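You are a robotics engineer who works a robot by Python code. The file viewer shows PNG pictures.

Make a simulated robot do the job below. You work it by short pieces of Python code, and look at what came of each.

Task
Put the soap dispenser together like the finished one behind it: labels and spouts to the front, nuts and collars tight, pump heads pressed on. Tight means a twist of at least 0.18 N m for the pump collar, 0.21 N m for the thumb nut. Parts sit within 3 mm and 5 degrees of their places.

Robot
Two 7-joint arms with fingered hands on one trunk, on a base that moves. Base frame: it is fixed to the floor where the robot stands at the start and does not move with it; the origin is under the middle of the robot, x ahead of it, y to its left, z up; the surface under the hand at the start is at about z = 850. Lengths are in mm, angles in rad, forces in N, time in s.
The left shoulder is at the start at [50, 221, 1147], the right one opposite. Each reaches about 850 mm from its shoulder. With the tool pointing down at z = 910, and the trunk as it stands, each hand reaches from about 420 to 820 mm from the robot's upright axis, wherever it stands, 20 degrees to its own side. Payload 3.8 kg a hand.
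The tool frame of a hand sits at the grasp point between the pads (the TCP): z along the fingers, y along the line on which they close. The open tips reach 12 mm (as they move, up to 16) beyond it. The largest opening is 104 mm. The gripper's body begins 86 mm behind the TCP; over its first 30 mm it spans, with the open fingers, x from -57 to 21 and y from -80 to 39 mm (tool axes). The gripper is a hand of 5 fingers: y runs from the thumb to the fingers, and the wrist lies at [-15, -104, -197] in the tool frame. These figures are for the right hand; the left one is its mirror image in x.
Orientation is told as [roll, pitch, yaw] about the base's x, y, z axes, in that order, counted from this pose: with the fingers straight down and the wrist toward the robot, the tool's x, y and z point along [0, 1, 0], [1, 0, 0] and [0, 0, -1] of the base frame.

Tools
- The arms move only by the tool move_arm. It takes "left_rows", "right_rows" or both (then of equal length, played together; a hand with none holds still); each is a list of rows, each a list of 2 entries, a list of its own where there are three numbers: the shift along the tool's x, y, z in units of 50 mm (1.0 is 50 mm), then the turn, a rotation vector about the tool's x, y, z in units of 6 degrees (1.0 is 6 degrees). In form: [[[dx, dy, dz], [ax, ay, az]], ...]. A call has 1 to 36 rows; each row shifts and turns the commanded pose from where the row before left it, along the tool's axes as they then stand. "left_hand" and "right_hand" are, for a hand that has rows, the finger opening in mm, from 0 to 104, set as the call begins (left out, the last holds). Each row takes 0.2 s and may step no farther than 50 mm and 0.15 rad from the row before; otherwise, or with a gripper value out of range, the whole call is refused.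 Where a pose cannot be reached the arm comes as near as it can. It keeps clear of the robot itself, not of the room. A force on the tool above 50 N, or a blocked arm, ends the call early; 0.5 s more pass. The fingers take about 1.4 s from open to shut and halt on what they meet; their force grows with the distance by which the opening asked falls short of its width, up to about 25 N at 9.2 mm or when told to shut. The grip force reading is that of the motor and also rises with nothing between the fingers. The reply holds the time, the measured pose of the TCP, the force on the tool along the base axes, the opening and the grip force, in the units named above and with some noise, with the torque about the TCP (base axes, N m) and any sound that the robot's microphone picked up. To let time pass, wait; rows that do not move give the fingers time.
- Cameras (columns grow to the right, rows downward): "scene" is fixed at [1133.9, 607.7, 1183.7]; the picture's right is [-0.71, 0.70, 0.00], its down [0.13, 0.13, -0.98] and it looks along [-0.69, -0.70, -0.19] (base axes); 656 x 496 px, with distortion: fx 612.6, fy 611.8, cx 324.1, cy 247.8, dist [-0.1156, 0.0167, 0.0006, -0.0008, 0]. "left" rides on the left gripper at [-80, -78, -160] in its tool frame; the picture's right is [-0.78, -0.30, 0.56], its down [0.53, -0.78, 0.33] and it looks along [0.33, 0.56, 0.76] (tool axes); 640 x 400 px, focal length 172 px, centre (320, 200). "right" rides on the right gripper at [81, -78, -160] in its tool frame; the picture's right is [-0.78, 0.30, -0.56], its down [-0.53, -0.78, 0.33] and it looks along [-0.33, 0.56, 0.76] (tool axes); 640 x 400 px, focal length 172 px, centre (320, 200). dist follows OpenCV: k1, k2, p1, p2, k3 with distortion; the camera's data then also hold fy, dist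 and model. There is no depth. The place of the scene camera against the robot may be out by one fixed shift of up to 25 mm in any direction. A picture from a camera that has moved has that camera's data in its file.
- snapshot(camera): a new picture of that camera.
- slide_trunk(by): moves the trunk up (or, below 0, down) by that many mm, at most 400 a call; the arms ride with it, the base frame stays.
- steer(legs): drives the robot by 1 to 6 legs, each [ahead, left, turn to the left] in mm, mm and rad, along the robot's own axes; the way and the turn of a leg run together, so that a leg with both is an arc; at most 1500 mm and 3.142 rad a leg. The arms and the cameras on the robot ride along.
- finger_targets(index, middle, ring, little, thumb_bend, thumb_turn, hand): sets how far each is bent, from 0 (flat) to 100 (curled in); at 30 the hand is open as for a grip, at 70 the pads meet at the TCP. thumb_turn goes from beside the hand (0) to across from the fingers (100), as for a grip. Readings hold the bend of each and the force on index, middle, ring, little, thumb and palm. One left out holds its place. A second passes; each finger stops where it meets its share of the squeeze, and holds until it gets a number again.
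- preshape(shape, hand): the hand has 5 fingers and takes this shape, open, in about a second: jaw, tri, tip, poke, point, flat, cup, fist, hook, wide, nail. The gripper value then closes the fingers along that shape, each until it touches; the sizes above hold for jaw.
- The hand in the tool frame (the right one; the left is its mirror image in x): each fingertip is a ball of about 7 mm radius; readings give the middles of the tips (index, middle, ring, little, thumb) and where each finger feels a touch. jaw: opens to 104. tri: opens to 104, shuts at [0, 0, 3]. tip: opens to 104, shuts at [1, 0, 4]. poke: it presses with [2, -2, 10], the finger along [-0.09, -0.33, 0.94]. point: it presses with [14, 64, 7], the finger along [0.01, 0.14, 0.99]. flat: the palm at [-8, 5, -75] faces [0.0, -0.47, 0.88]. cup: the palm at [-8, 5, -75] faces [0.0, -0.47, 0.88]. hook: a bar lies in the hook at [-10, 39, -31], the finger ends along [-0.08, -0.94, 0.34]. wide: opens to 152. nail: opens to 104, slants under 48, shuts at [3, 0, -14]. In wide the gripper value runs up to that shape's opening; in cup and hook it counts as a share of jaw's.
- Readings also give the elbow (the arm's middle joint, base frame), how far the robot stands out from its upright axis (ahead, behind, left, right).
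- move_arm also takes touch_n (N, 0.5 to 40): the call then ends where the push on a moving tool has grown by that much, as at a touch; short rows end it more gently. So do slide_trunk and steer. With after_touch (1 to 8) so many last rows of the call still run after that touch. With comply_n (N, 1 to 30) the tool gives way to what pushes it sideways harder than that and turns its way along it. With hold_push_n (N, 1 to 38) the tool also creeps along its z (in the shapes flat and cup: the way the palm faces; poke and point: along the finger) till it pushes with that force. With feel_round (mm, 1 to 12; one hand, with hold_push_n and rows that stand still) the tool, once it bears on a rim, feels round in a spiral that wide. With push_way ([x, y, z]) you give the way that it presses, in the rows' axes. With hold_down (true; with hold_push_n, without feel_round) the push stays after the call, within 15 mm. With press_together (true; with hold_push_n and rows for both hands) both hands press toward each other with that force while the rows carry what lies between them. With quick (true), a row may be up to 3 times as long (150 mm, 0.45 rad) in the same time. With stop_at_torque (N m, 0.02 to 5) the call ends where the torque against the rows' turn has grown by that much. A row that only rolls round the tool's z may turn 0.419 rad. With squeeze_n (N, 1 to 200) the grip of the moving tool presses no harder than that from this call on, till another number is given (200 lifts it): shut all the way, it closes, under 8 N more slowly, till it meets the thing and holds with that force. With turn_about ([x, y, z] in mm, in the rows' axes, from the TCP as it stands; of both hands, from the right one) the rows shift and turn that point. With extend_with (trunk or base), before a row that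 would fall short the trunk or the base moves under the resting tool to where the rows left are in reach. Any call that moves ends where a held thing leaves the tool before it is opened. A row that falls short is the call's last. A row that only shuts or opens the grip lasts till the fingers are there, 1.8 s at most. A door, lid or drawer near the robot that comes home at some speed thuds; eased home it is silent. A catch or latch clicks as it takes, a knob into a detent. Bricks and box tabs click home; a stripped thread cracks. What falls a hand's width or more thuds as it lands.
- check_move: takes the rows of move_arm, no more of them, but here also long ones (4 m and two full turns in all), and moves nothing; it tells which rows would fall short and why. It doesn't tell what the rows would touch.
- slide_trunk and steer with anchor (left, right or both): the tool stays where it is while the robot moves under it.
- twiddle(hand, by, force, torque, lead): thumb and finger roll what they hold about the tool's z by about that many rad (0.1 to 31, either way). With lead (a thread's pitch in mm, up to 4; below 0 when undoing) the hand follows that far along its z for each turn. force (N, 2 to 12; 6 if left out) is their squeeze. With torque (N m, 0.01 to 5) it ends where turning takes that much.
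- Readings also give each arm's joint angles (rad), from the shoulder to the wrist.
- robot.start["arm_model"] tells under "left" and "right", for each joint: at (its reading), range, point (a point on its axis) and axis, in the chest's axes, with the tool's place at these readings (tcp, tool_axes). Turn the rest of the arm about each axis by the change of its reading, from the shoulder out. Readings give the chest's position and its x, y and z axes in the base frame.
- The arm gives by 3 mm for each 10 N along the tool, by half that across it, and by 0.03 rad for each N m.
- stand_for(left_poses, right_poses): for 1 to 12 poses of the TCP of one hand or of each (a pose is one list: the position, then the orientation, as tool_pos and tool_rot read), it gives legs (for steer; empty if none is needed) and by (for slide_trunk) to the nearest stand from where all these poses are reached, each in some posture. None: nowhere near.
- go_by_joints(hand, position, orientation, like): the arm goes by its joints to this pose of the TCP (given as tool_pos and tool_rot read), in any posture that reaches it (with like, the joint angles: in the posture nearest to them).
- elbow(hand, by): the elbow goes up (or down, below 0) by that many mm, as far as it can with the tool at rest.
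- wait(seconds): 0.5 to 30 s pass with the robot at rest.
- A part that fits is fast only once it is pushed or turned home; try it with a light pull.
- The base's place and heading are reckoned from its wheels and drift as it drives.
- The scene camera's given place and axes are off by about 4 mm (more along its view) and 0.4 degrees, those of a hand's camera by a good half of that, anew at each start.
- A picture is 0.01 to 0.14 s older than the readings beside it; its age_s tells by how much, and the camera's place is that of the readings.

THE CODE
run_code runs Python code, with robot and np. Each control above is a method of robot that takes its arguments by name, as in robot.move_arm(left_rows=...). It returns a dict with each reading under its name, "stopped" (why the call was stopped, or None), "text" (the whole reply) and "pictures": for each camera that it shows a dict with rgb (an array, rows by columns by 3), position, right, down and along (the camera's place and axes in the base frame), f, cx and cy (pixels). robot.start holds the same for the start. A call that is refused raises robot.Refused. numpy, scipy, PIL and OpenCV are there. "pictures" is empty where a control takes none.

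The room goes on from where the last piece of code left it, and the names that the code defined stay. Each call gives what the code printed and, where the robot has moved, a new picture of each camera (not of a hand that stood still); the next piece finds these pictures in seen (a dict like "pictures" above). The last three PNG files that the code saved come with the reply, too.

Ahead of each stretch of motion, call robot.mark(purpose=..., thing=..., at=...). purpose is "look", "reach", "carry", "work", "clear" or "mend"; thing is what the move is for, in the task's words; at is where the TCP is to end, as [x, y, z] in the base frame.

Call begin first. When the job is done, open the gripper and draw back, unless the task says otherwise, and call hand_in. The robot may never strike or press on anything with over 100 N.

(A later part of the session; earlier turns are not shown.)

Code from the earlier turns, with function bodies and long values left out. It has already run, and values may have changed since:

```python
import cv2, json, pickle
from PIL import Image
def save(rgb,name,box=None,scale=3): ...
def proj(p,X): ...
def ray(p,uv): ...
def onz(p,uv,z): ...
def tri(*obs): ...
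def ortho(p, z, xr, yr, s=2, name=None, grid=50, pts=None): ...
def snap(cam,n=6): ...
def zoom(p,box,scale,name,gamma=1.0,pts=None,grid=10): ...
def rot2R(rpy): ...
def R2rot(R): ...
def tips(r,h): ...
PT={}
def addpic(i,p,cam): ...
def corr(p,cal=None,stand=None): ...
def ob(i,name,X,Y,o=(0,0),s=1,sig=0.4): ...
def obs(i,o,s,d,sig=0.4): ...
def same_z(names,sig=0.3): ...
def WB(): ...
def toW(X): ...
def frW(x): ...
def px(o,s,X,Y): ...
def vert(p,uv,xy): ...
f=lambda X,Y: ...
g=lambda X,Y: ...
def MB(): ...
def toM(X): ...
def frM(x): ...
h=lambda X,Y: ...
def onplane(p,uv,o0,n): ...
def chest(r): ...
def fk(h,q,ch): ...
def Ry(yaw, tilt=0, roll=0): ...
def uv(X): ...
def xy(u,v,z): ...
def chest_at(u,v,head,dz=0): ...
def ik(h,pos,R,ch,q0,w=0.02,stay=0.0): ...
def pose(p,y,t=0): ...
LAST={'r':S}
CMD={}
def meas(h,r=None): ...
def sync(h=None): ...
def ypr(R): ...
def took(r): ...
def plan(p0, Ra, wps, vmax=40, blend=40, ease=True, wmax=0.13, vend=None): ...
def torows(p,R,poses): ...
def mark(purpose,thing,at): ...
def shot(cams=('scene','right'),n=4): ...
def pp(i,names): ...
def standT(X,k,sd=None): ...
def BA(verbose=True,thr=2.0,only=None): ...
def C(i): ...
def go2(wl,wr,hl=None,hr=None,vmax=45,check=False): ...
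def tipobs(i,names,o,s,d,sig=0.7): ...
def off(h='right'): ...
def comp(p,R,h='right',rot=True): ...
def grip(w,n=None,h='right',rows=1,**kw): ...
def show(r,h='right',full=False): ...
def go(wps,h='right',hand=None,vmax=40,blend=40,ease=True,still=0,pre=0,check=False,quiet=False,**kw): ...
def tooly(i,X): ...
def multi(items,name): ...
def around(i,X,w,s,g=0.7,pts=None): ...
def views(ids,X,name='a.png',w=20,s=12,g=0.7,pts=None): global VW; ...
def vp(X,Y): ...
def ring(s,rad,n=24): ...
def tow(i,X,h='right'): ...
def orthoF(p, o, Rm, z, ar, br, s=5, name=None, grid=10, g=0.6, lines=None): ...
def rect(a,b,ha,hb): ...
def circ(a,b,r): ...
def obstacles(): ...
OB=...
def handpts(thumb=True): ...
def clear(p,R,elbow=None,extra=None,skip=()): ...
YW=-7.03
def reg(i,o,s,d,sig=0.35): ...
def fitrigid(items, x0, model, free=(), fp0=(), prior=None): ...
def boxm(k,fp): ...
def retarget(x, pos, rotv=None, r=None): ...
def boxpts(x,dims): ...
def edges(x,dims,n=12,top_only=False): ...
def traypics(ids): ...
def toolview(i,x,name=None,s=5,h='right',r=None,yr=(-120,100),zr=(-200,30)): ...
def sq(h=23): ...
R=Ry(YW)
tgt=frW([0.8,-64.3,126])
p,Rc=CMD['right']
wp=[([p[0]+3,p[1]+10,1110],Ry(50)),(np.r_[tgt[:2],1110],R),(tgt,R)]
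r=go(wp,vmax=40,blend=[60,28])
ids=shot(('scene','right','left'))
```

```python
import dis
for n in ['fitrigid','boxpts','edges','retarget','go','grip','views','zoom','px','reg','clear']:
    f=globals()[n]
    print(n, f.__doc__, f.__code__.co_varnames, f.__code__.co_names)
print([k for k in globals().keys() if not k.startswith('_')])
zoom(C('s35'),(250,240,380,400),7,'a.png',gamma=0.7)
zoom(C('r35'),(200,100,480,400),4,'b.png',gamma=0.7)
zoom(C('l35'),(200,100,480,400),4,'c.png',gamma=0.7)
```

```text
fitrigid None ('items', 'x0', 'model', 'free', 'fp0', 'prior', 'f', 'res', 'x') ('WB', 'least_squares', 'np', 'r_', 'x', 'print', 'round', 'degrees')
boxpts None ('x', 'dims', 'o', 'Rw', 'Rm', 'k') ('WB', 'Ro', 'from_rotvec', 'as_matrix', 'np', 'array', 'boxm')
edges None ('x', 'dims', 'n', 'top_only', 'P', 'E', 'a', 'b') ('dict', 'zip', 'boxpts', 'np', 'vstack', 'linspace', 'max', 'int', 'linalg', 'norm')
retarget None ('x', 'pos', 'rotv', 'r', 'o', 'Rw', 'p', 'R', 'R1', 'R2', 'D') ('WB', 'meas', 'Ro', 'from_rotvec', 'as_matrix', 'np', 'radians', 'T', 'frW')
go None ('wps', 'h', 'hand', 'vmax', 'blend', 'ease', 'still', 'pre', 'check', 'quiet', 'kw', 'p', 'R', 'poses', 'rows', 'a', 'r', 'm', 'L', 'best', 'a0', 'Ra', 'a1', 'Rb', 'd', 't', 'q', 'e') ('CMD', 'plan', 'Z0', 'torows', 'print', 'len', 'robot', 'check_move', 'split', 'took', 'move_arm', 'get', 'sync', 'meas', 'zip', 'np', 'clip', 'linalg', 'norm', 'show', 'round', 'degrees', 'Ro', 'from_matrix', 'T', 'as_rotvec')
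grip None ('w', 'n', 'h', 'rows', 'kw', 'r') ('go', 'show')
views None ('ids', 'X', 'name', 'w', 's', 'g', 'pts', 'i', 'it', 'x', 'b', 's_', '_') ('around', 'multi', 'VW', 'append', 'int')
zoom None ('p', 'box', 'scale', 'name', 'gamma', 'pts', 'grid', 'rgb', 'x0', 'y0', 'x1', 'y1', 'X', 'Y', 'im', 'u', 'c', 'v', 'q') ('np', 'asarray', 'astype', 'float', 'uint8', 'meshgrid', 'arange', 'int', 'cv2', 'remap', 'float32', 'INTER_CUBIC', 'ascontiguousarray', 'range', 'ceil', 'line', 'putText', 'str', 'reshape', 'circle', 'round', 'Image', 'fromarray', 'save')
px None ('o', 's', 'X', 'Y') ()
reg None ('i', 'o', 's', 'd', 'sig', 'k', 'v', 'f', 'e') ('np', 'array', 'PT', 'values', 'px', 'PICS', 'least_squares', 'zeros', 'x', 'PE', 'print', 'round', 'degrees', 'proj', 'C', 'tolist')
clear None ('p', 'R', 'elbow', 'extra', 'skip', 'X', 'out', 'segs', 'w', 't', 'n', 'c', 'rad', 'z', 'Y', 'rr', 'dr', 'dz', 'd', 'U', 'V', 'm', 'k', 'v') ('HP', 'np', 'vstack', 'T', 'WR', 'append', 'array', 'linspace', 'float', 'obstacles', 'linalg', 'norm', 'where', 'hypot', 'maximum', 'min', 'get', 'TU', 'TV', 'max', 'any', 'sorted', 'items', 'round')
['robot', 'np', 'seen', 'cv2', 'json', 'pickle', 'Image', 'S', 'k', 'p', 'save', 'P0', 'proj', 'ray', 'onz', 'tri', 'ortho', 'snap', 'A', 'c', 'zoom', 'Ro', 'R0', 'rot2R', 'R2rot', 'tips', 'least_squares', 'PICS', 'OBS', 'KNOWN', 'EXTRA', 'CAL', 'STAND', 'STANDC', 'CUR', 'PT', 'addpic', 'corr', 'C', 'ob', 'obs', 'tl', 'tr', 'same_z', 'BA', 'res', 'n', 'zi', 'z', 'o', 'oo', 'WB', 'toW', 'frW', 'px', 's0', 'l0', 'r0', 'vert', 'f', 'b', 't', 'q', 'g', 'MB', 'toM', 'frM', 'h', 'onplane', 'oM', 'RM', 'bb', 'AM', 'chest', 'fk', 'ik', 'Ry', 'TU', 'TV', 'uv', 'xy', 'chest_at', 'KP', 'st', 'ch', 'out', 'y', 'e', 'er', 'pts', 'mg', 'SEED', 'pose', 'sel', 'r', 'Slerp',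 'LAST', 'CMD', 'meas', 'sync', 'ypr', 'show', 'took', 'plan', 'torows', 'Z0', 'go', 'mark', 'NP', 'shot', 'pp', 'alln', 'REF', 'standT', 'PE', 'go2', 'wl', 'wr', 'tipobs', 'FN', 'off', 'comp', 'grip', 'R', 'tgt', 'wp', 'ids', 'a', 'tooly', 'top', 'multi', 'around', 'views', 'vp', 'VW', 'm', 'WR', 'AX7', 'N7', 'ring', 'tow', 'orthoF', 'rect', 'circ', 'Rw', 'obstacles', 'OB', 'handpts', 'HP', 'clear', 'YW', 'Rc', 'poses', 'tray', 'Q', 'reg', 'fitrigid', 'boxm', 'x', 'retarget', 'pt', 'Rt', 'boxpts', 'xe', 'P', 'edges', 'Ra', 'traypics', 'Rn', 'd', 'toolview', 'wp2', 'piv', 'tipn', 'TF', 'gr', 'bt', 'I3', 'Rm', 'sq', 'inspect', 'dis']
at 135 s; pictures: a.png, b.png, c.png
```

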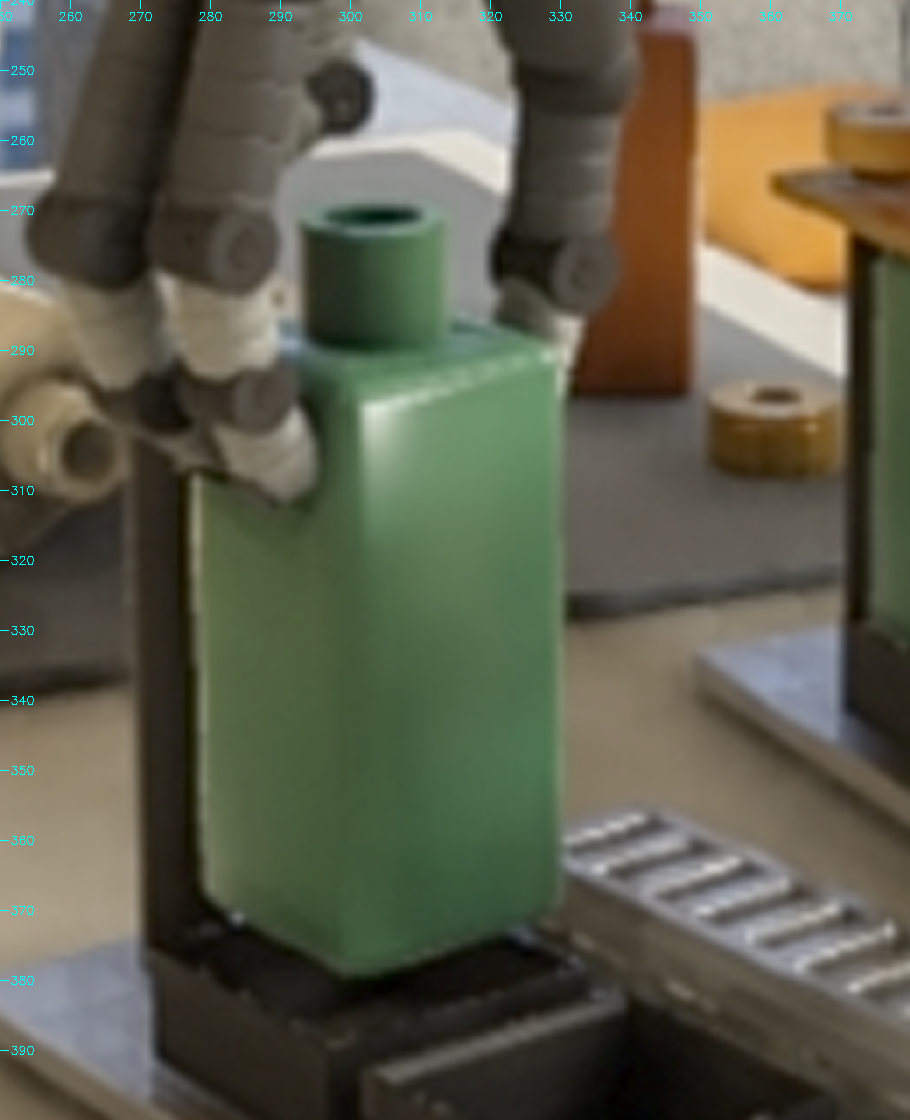

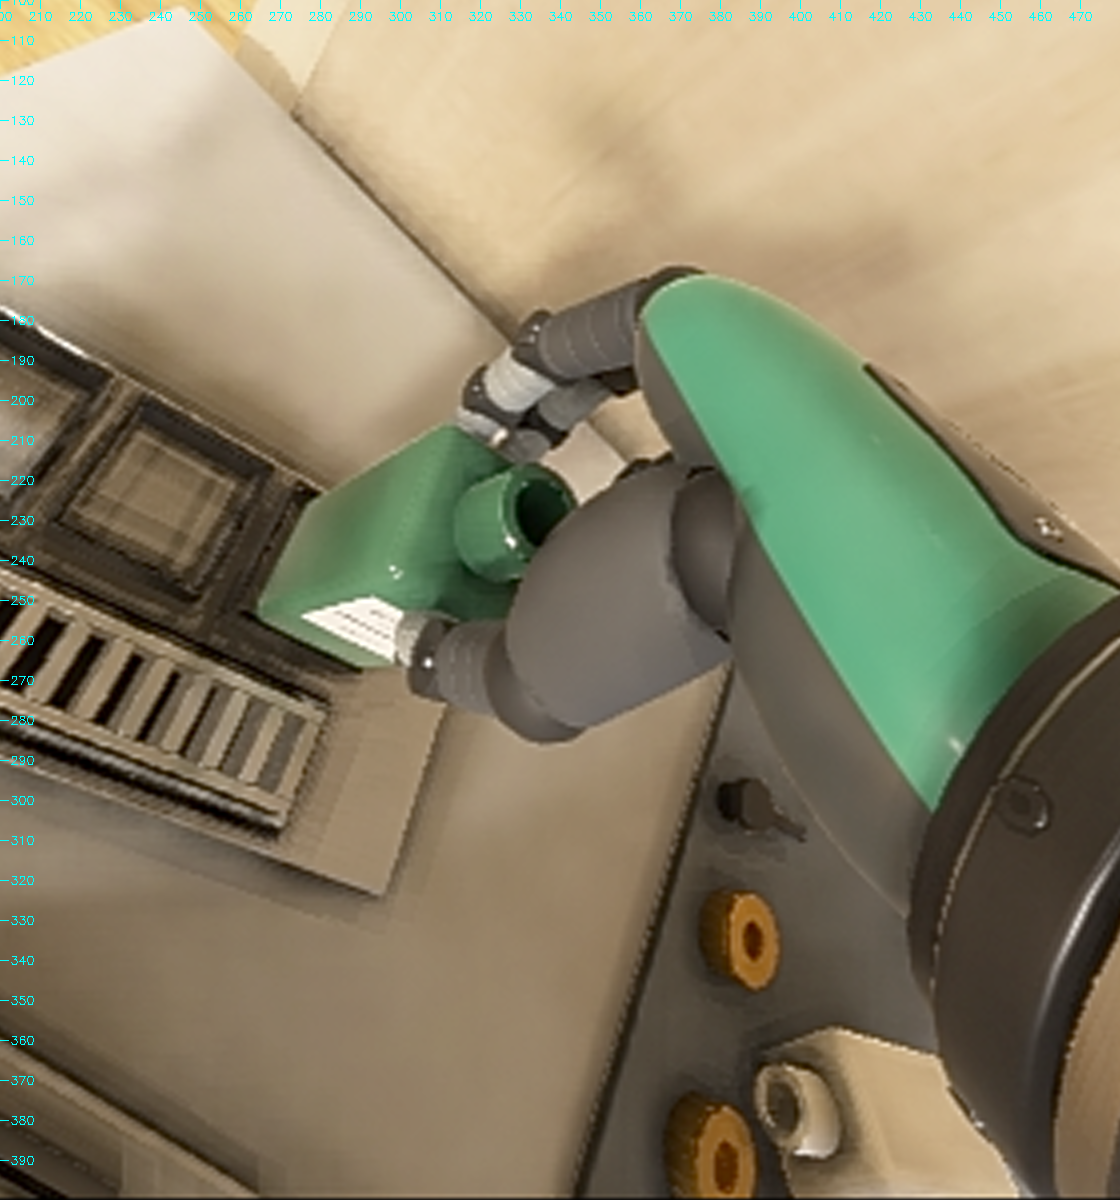

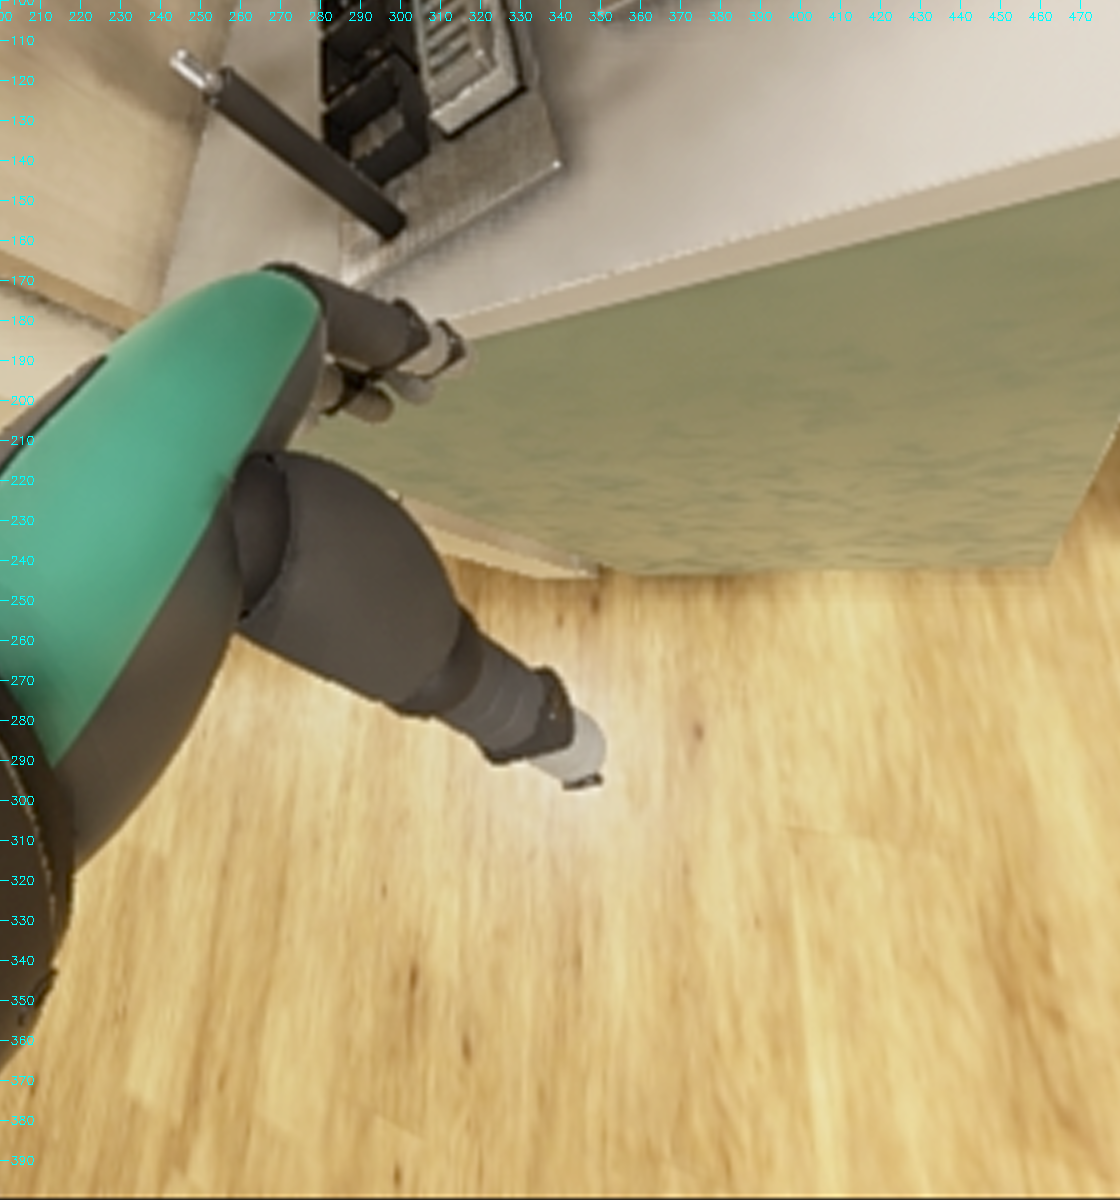

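```python
def sqW(a,b,h,z,n=14):
    cs=[(-h,-h),(h,-h),(h,h),(-h,h),(-h,-h)]
    out=[]
    for (p,q),(p2,q2) in zip(cs[:-1],cs[1:]):
        for t in np.linspace(0,1,n): out.append(frW(np.array([a+p+(p2-p)*t,b+q+(q2-q)*t,z])))
    return np.array(out)
def vW(a,b,h,z0,z1,n=14):
    return np.array([frW(np.array([a+p,b+q,z])) for p in(-h,h) for q in (-h,h) for z in np.linspace(z0,z1,n)])
def ciW(a,b,r,z,n=24):
    return np.array([frW(np.array([a+r*np.cos(t),b+r*np.sin(t),z])) for t in np.linspace(0,2*np.pi,n,endpoint=False)])
pm,Rm_=meas('right')
bc=pm+Rm_@np.array([-1.8,-0.5,0]); bw=toW(bc); print(bw, toW(pm))
zb=bw[2]-94
pts=np.vstack([sqW(0.3,-66,27.7,22.8),sqW(bw[0],bw[1],23.25,zb),vW(bw[0],bw[1],23.25,zb,zb+103),ciW(bw[0],bw[1],12.3,zb+125.7)])
zoom(C('s35'),(262,255,352,400),8,'a.png',gamma=0.55,pts=pts)
zoom(C('r35'),(225,190,355,290),8,'b.png',gamma=0.55,pts=pts)
print(proj(C('l35'),pts).min(0),proj(C('l35'),pts).max(0))
zoom(C('l35'),(230,0,350,130),8,'c.png',gamma=0.55,pts=pts)
```

```text
[ -2.87 -65.03 124.69] [ -2.37 -63.23 124.7 ]
[233.4   28.05] [296.44 106.57]
at 135 s; pictures: a.png, b.png, c.png
```

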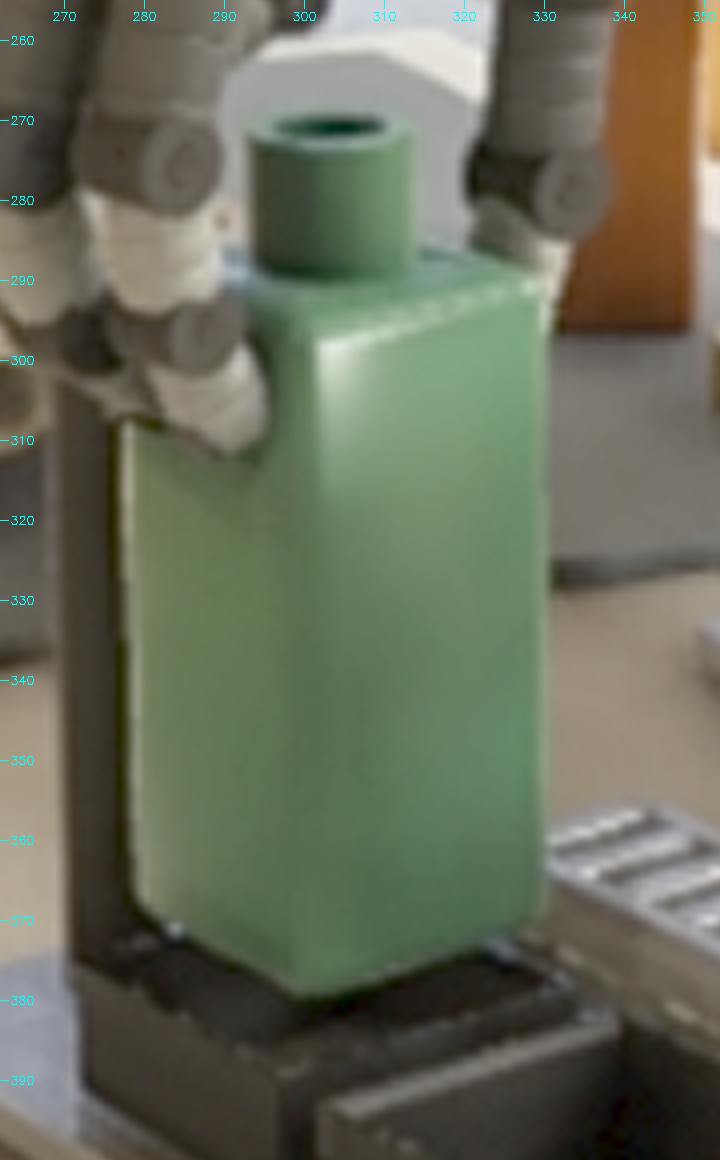

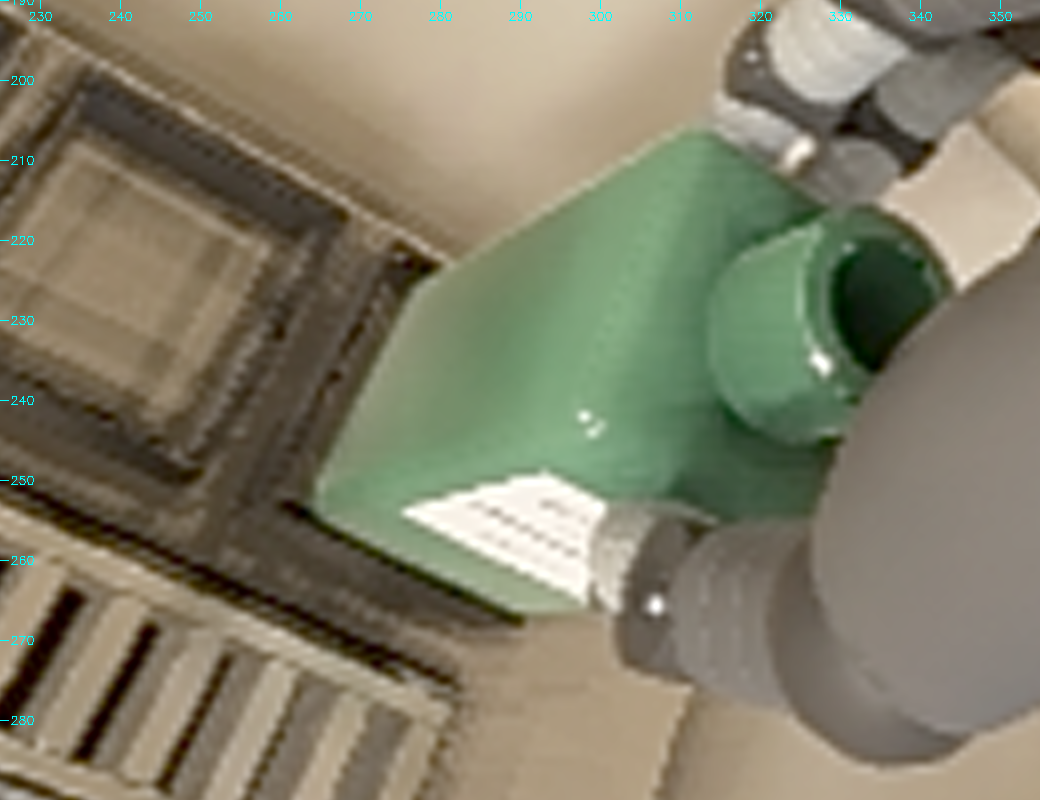

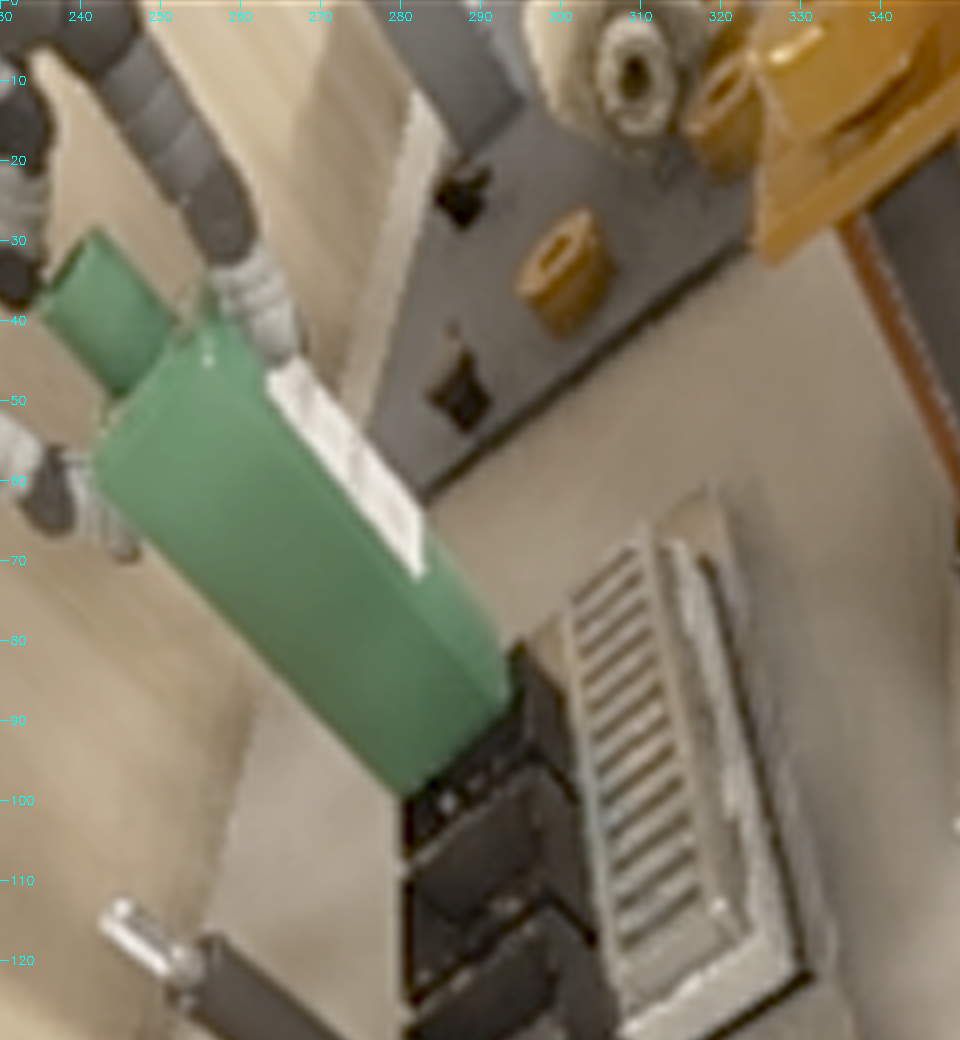

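```python
def ov(i,box,s,name,sets,g=0.55):
    p=C(i)
    zoom(p,box,s,name,gamma=g)
    im=np.array(Image.open(name).convert('RGB'))
    cols=[(255,0,0),(0,255,255),(255,255,0),(255,0,255),(0,255,0)]
    for k,P_ in enumerate(sets):
        U=proj(p,np.asarray(P_).reshape(-1,3))
        for u_ in U:
            X=(u_[0]-box[0])*s; Y=(u_[1]-box[1])*s
            if 0<=X<im.shape[1] and 0<=Y<im.shape[0]: cv2.circle(im,(int(round(X)),int(round(Y))),1,cols[k%5],-1)
    Image.fromarray(im).save(name)
print(px((262,255),8,80,80))
def botpts(a,b,zb): return np.vstack([sqW(a,b,23.25,zb),vW(a,b,23.25,zb,zb+103),ciW(a,b,12.3,zb+125.7)])
sets=[sqW(0.3,-66,27.7,22.8),botpts(bw[0],bw[1],zb)]
ov('s35',(262,255,352,400),8,'a.png',sets)
ov('r35',(225,190,355,290),8,'b.png',sets)
ov('l35',(230,0,350,130),8,'c.png',sets)
```

```text
(272.0, 265.0)
at 135 s; pictures: a.png, b.png, c.png
```

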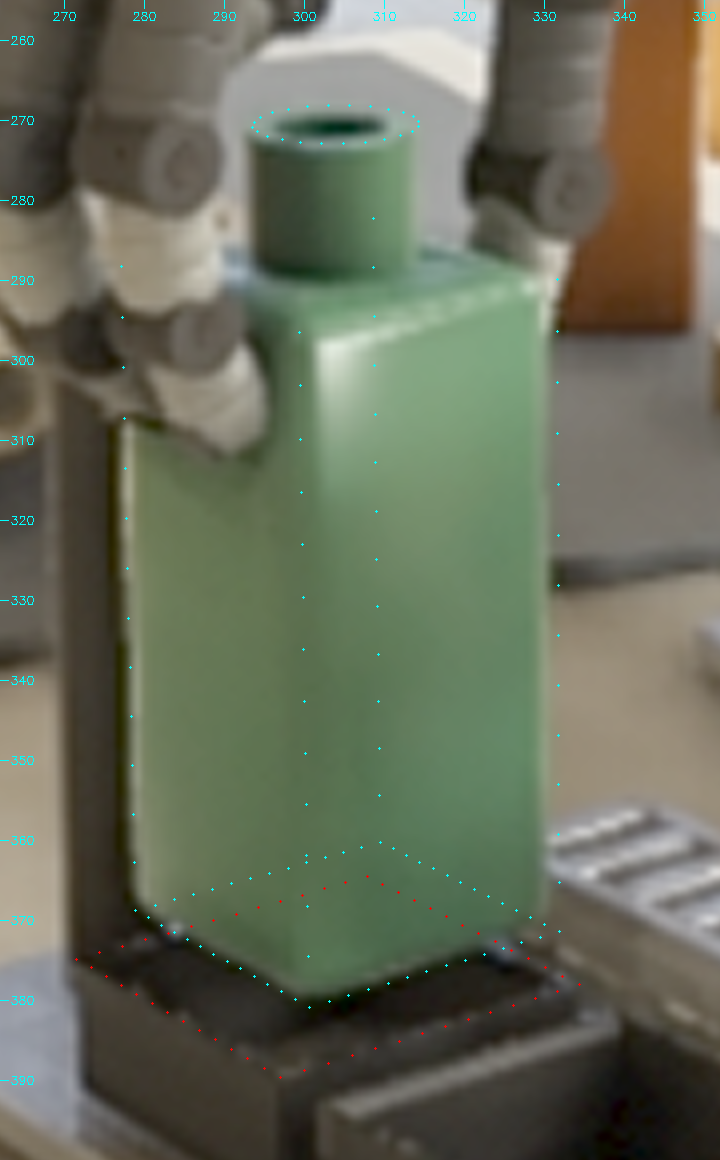

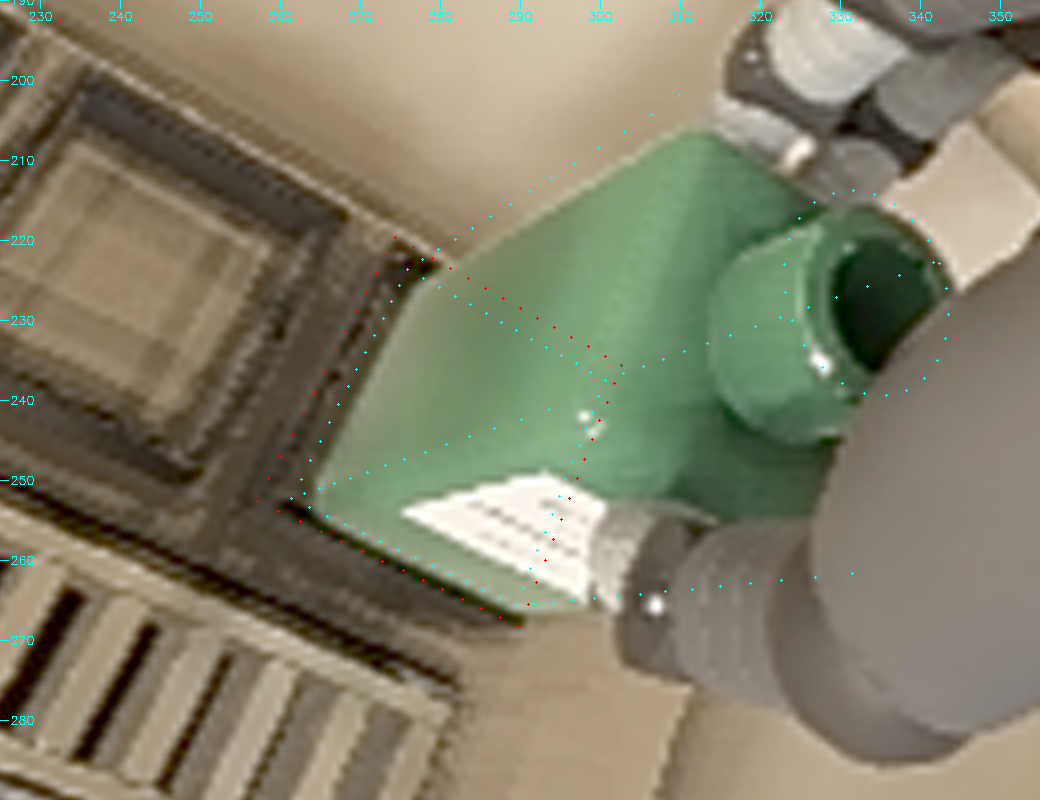

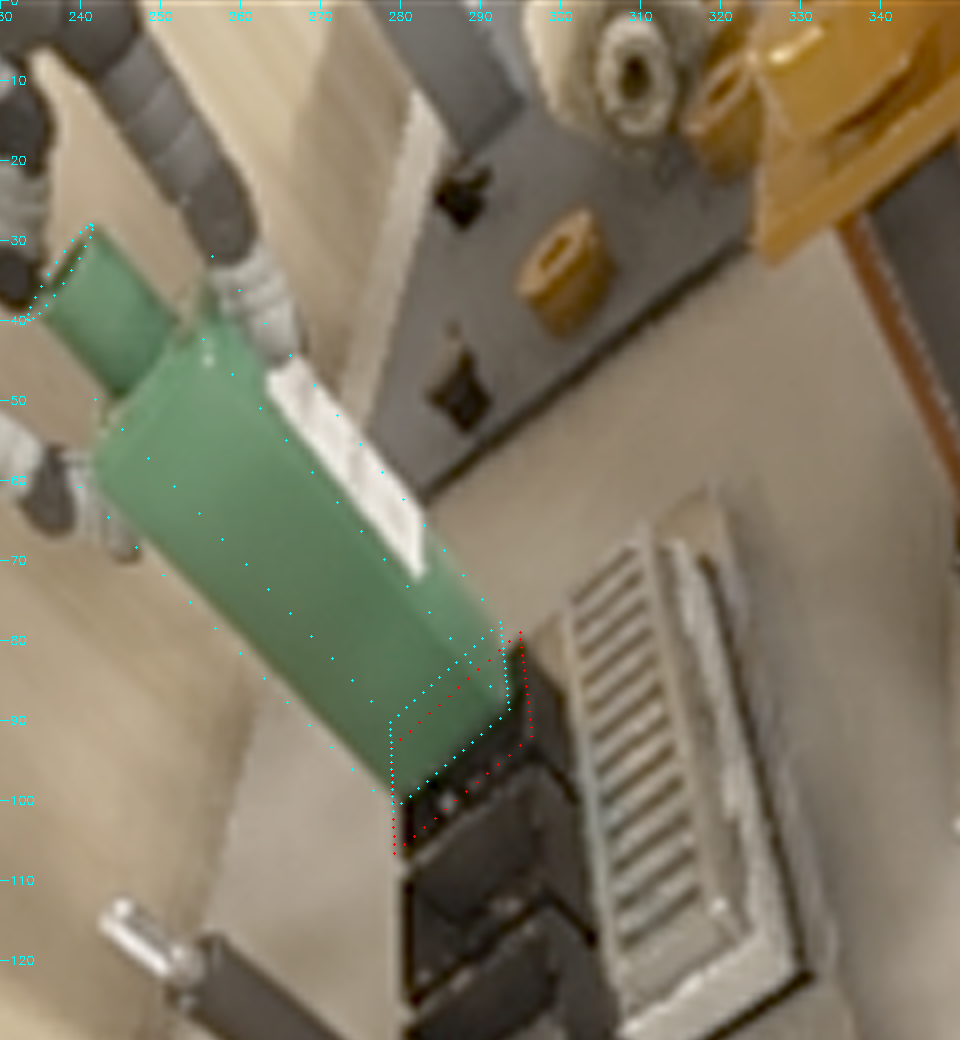

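```python
oW,RW=WB()
print(RW)
pc,Rc=CMD['right']
d=RW@np.array([2.8,-0.3,0])
r=go([(pc+d+[0,0,-3],Rc)],vmax=5)
pm,Rm_=meas('right'); bw=toW(pm+Rm_@np.array([-1.8,-0.5,0])); print(bw)
if abs(bw[0]-0.0)<0.9 and abs(bw[1]+65.4)<1.0:
    pc,Rc=CMD['right']
    r=go([(pc+[0,0,-30],Rc)],vmax=4,ease=False,touch_n=4)
    pm,Rm_=meas('right'); bw=toW(pm+Rm_@np.array([-1.8,-0.5,0])); print(bw)
ids=shot(('scene','right','left'));print(ids)
zoom(C(ids[0]),(250,240,380,420),6,'a.png',gamma=0.6)
```

```text
[[ 0.99  0.12  0.  ]
 [-0.12  0.99  0.  ]
 [ 0.    0.    1.  ]]
t=135.4 right pos [678.2  95.2 980. ] yaw/tilt/roll [-6.99 -0.11  0.11] F [0.0, -0.7, -0.3] T [0.01, 0.01, 0.01] open 40.2 grip 16.3 ff [7.7, 7.8, 0.0, 0.1, 15.4, 0.0] elbow [324.5, -127.6, 1177.3] stopped=None
    cmd-meas [ 3.3 -1.3  1.8] [-0.1   0.13 -0.04] rows 3
[ -0.29 -65.52 121.19]
t=137.8 right pos [679.1  96.  954.8] yaw/tilt/roll [-6.99 -0.11  0.11] F [0.6, -0.6, -0.2] T [-0.02, -0.03, 0.02] open 40.9 grip 15.4 ff [8.7, 7.3, 0.1, 0.1, 15.2, 0.0] elbow [329.2, -128.4, 1166.2] stopped=stopped in row 8 (right hand): the force on the tool changed by as much as was asked; the commanded pose now lies on the row's line, as far along as the tool got
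    cmd-meas [ 2.4 -2.1  0. ] [-0.1   0.13 -0.04] rows 8
[  0.5  -64.62  95.99]
pics ['s36', 'r36', 'l36']
['s36', 'r36', 'l36']
at 138 s; pictures: scene, right, a.png
```

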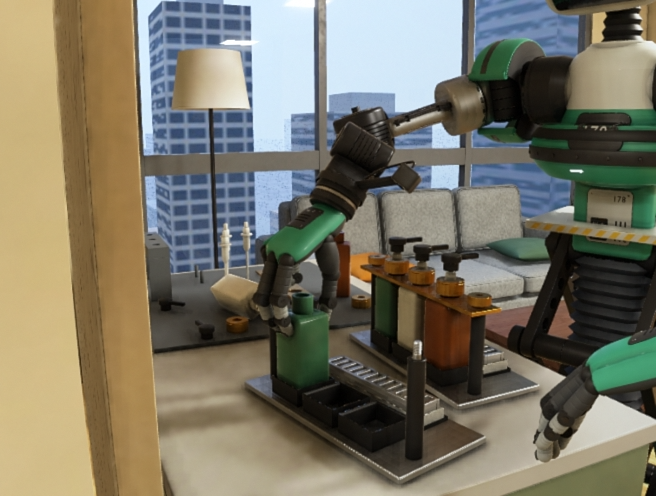

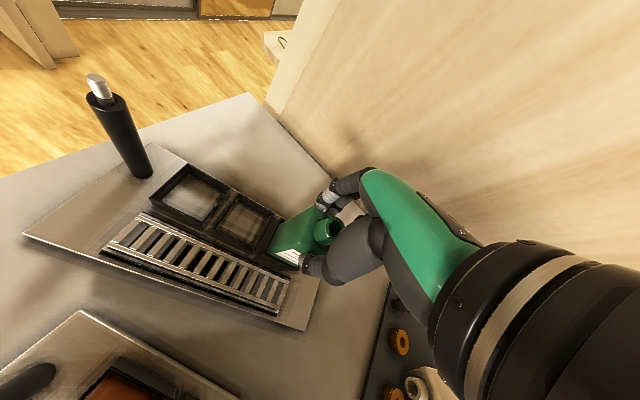

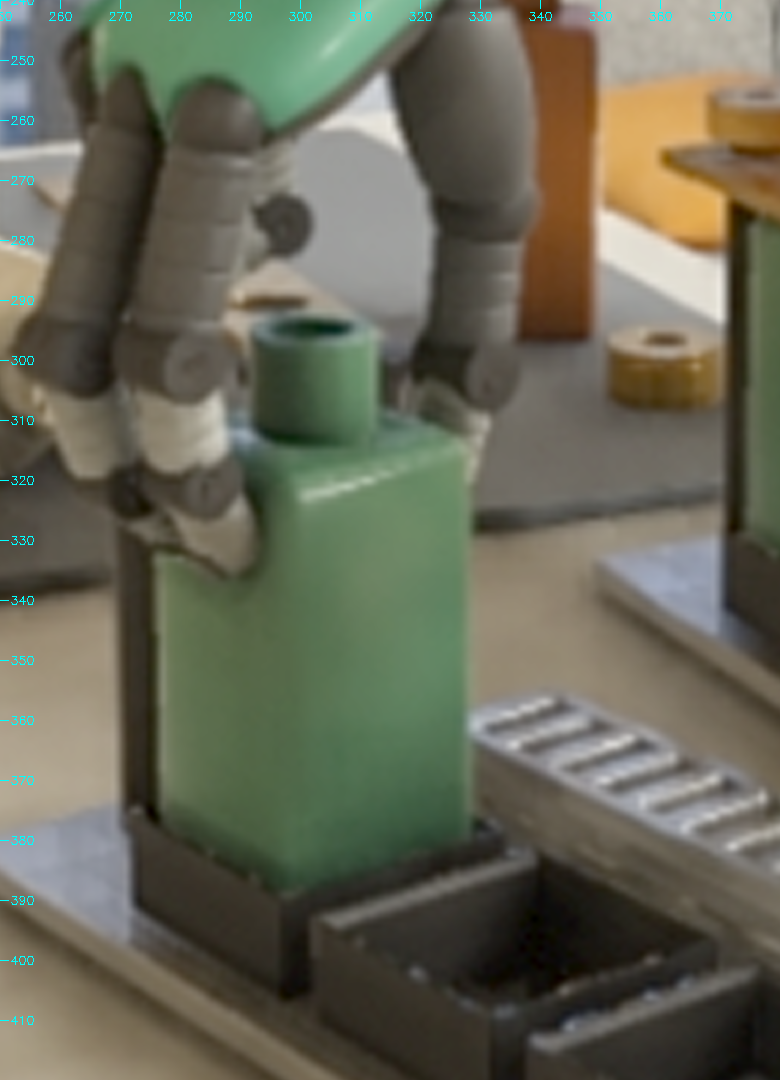

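```python
sets=[sqW(0.3,-66,27.7,22.8),ciW(0.3,-66,12.3,125.7)]
ov('s36',(262,275,352,420),8,'a.png',sets)
Xc=np.array([533,-225,885.])
print([ (i,proj(C(i),Xc)) for i in ['r32','r33','r34','s32','s34','s36','l35','l36','r35','r36']])
zoom(C('s36'),(190,255,280,345),10,'b.png',gamma=0.7)
zoom(C('s34'),(190,255,310,345),8,'c.png',gamma=0.7)
```

```text
[('r32', array([234.71, 253.19])), ('r33', array([244.85, 236.76])), ('r34', array([235.18, 243.5 ])), ('s32', array([241.78, 300.15])), ('s34', array([241.78, 300.15])), ('s36', array([241.78, 300.15])), ('l35', array([307.01,   7.38])), ('l36', array([307.03,   7.4 ])), ('r35', array([413.14, 376.39])), ('r36', array([430.29, 388.6 ]))]
at 138 s; pictures: a.png, b.png, c.png
```

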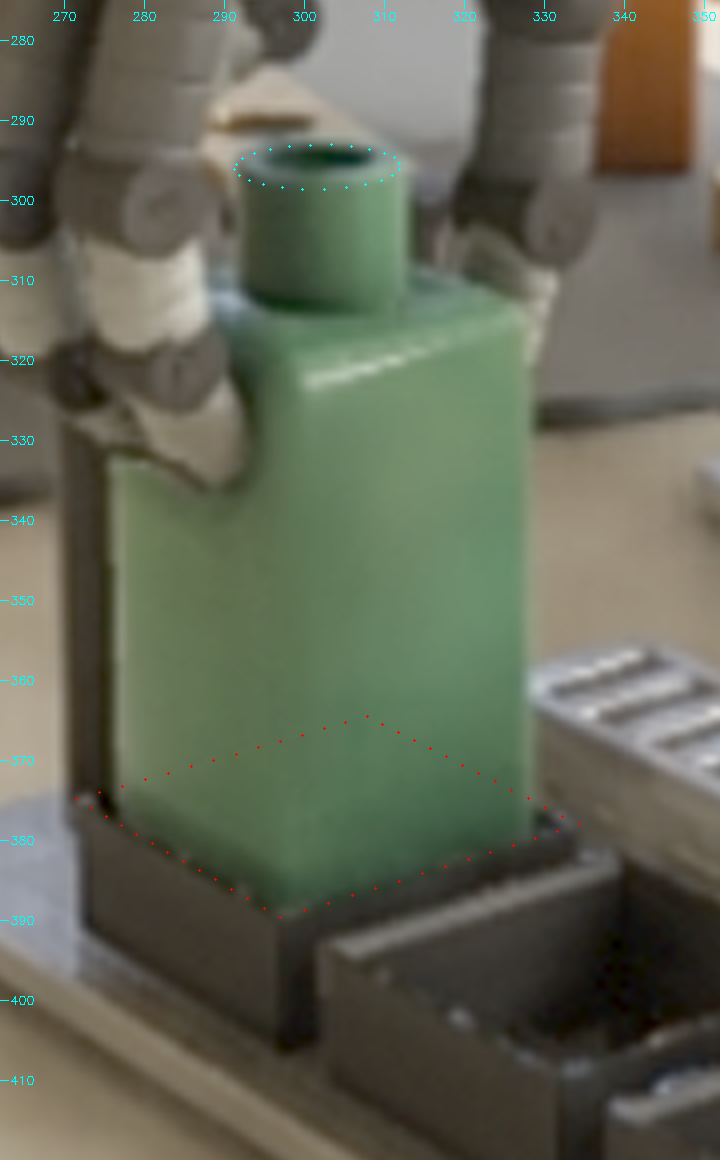

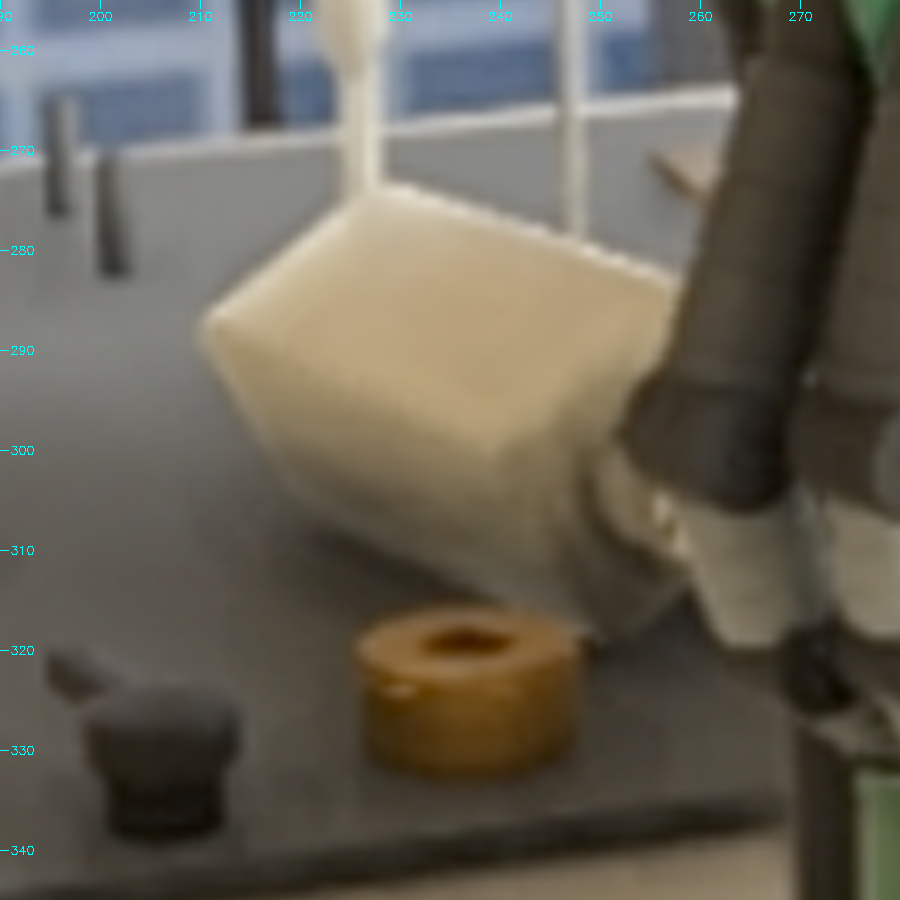

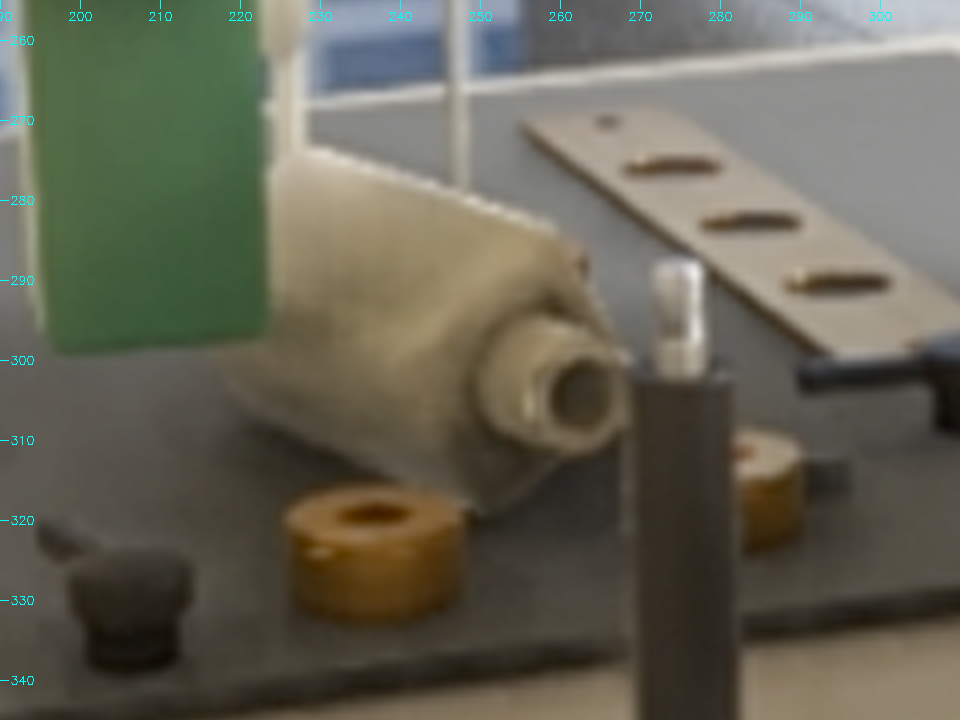

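```python
zoom(C('r32'),(190,205,290,305),10,'a.png',gamma=0.9)
zoom(C('r34'),(195,200,285,290),11,'b.png',gamma=0.9)
zoom(C('r33'),(200,190,300,290),10,'c.png',gamma=0.9)
for i in ['r32','r33','r34']: print(C(i)['position'])
print(tips(LAST['r'],'right'))
```

```text
[ 483.45 -242.22 1187.23]
[ 487.06 -261.74 1109.63]
[ 490.46 -259.94 1155.73]
[[ 707.96  101.23  950.87]
 [ 706.13   83.83  951.04]
 [ 671.8    71.18 1019.24]
 [ 668.44   59.49 1025.21]
 [ 648.93  100.51  951.34]]
at 138 s; pictures: a.png, b.png, c.png
```

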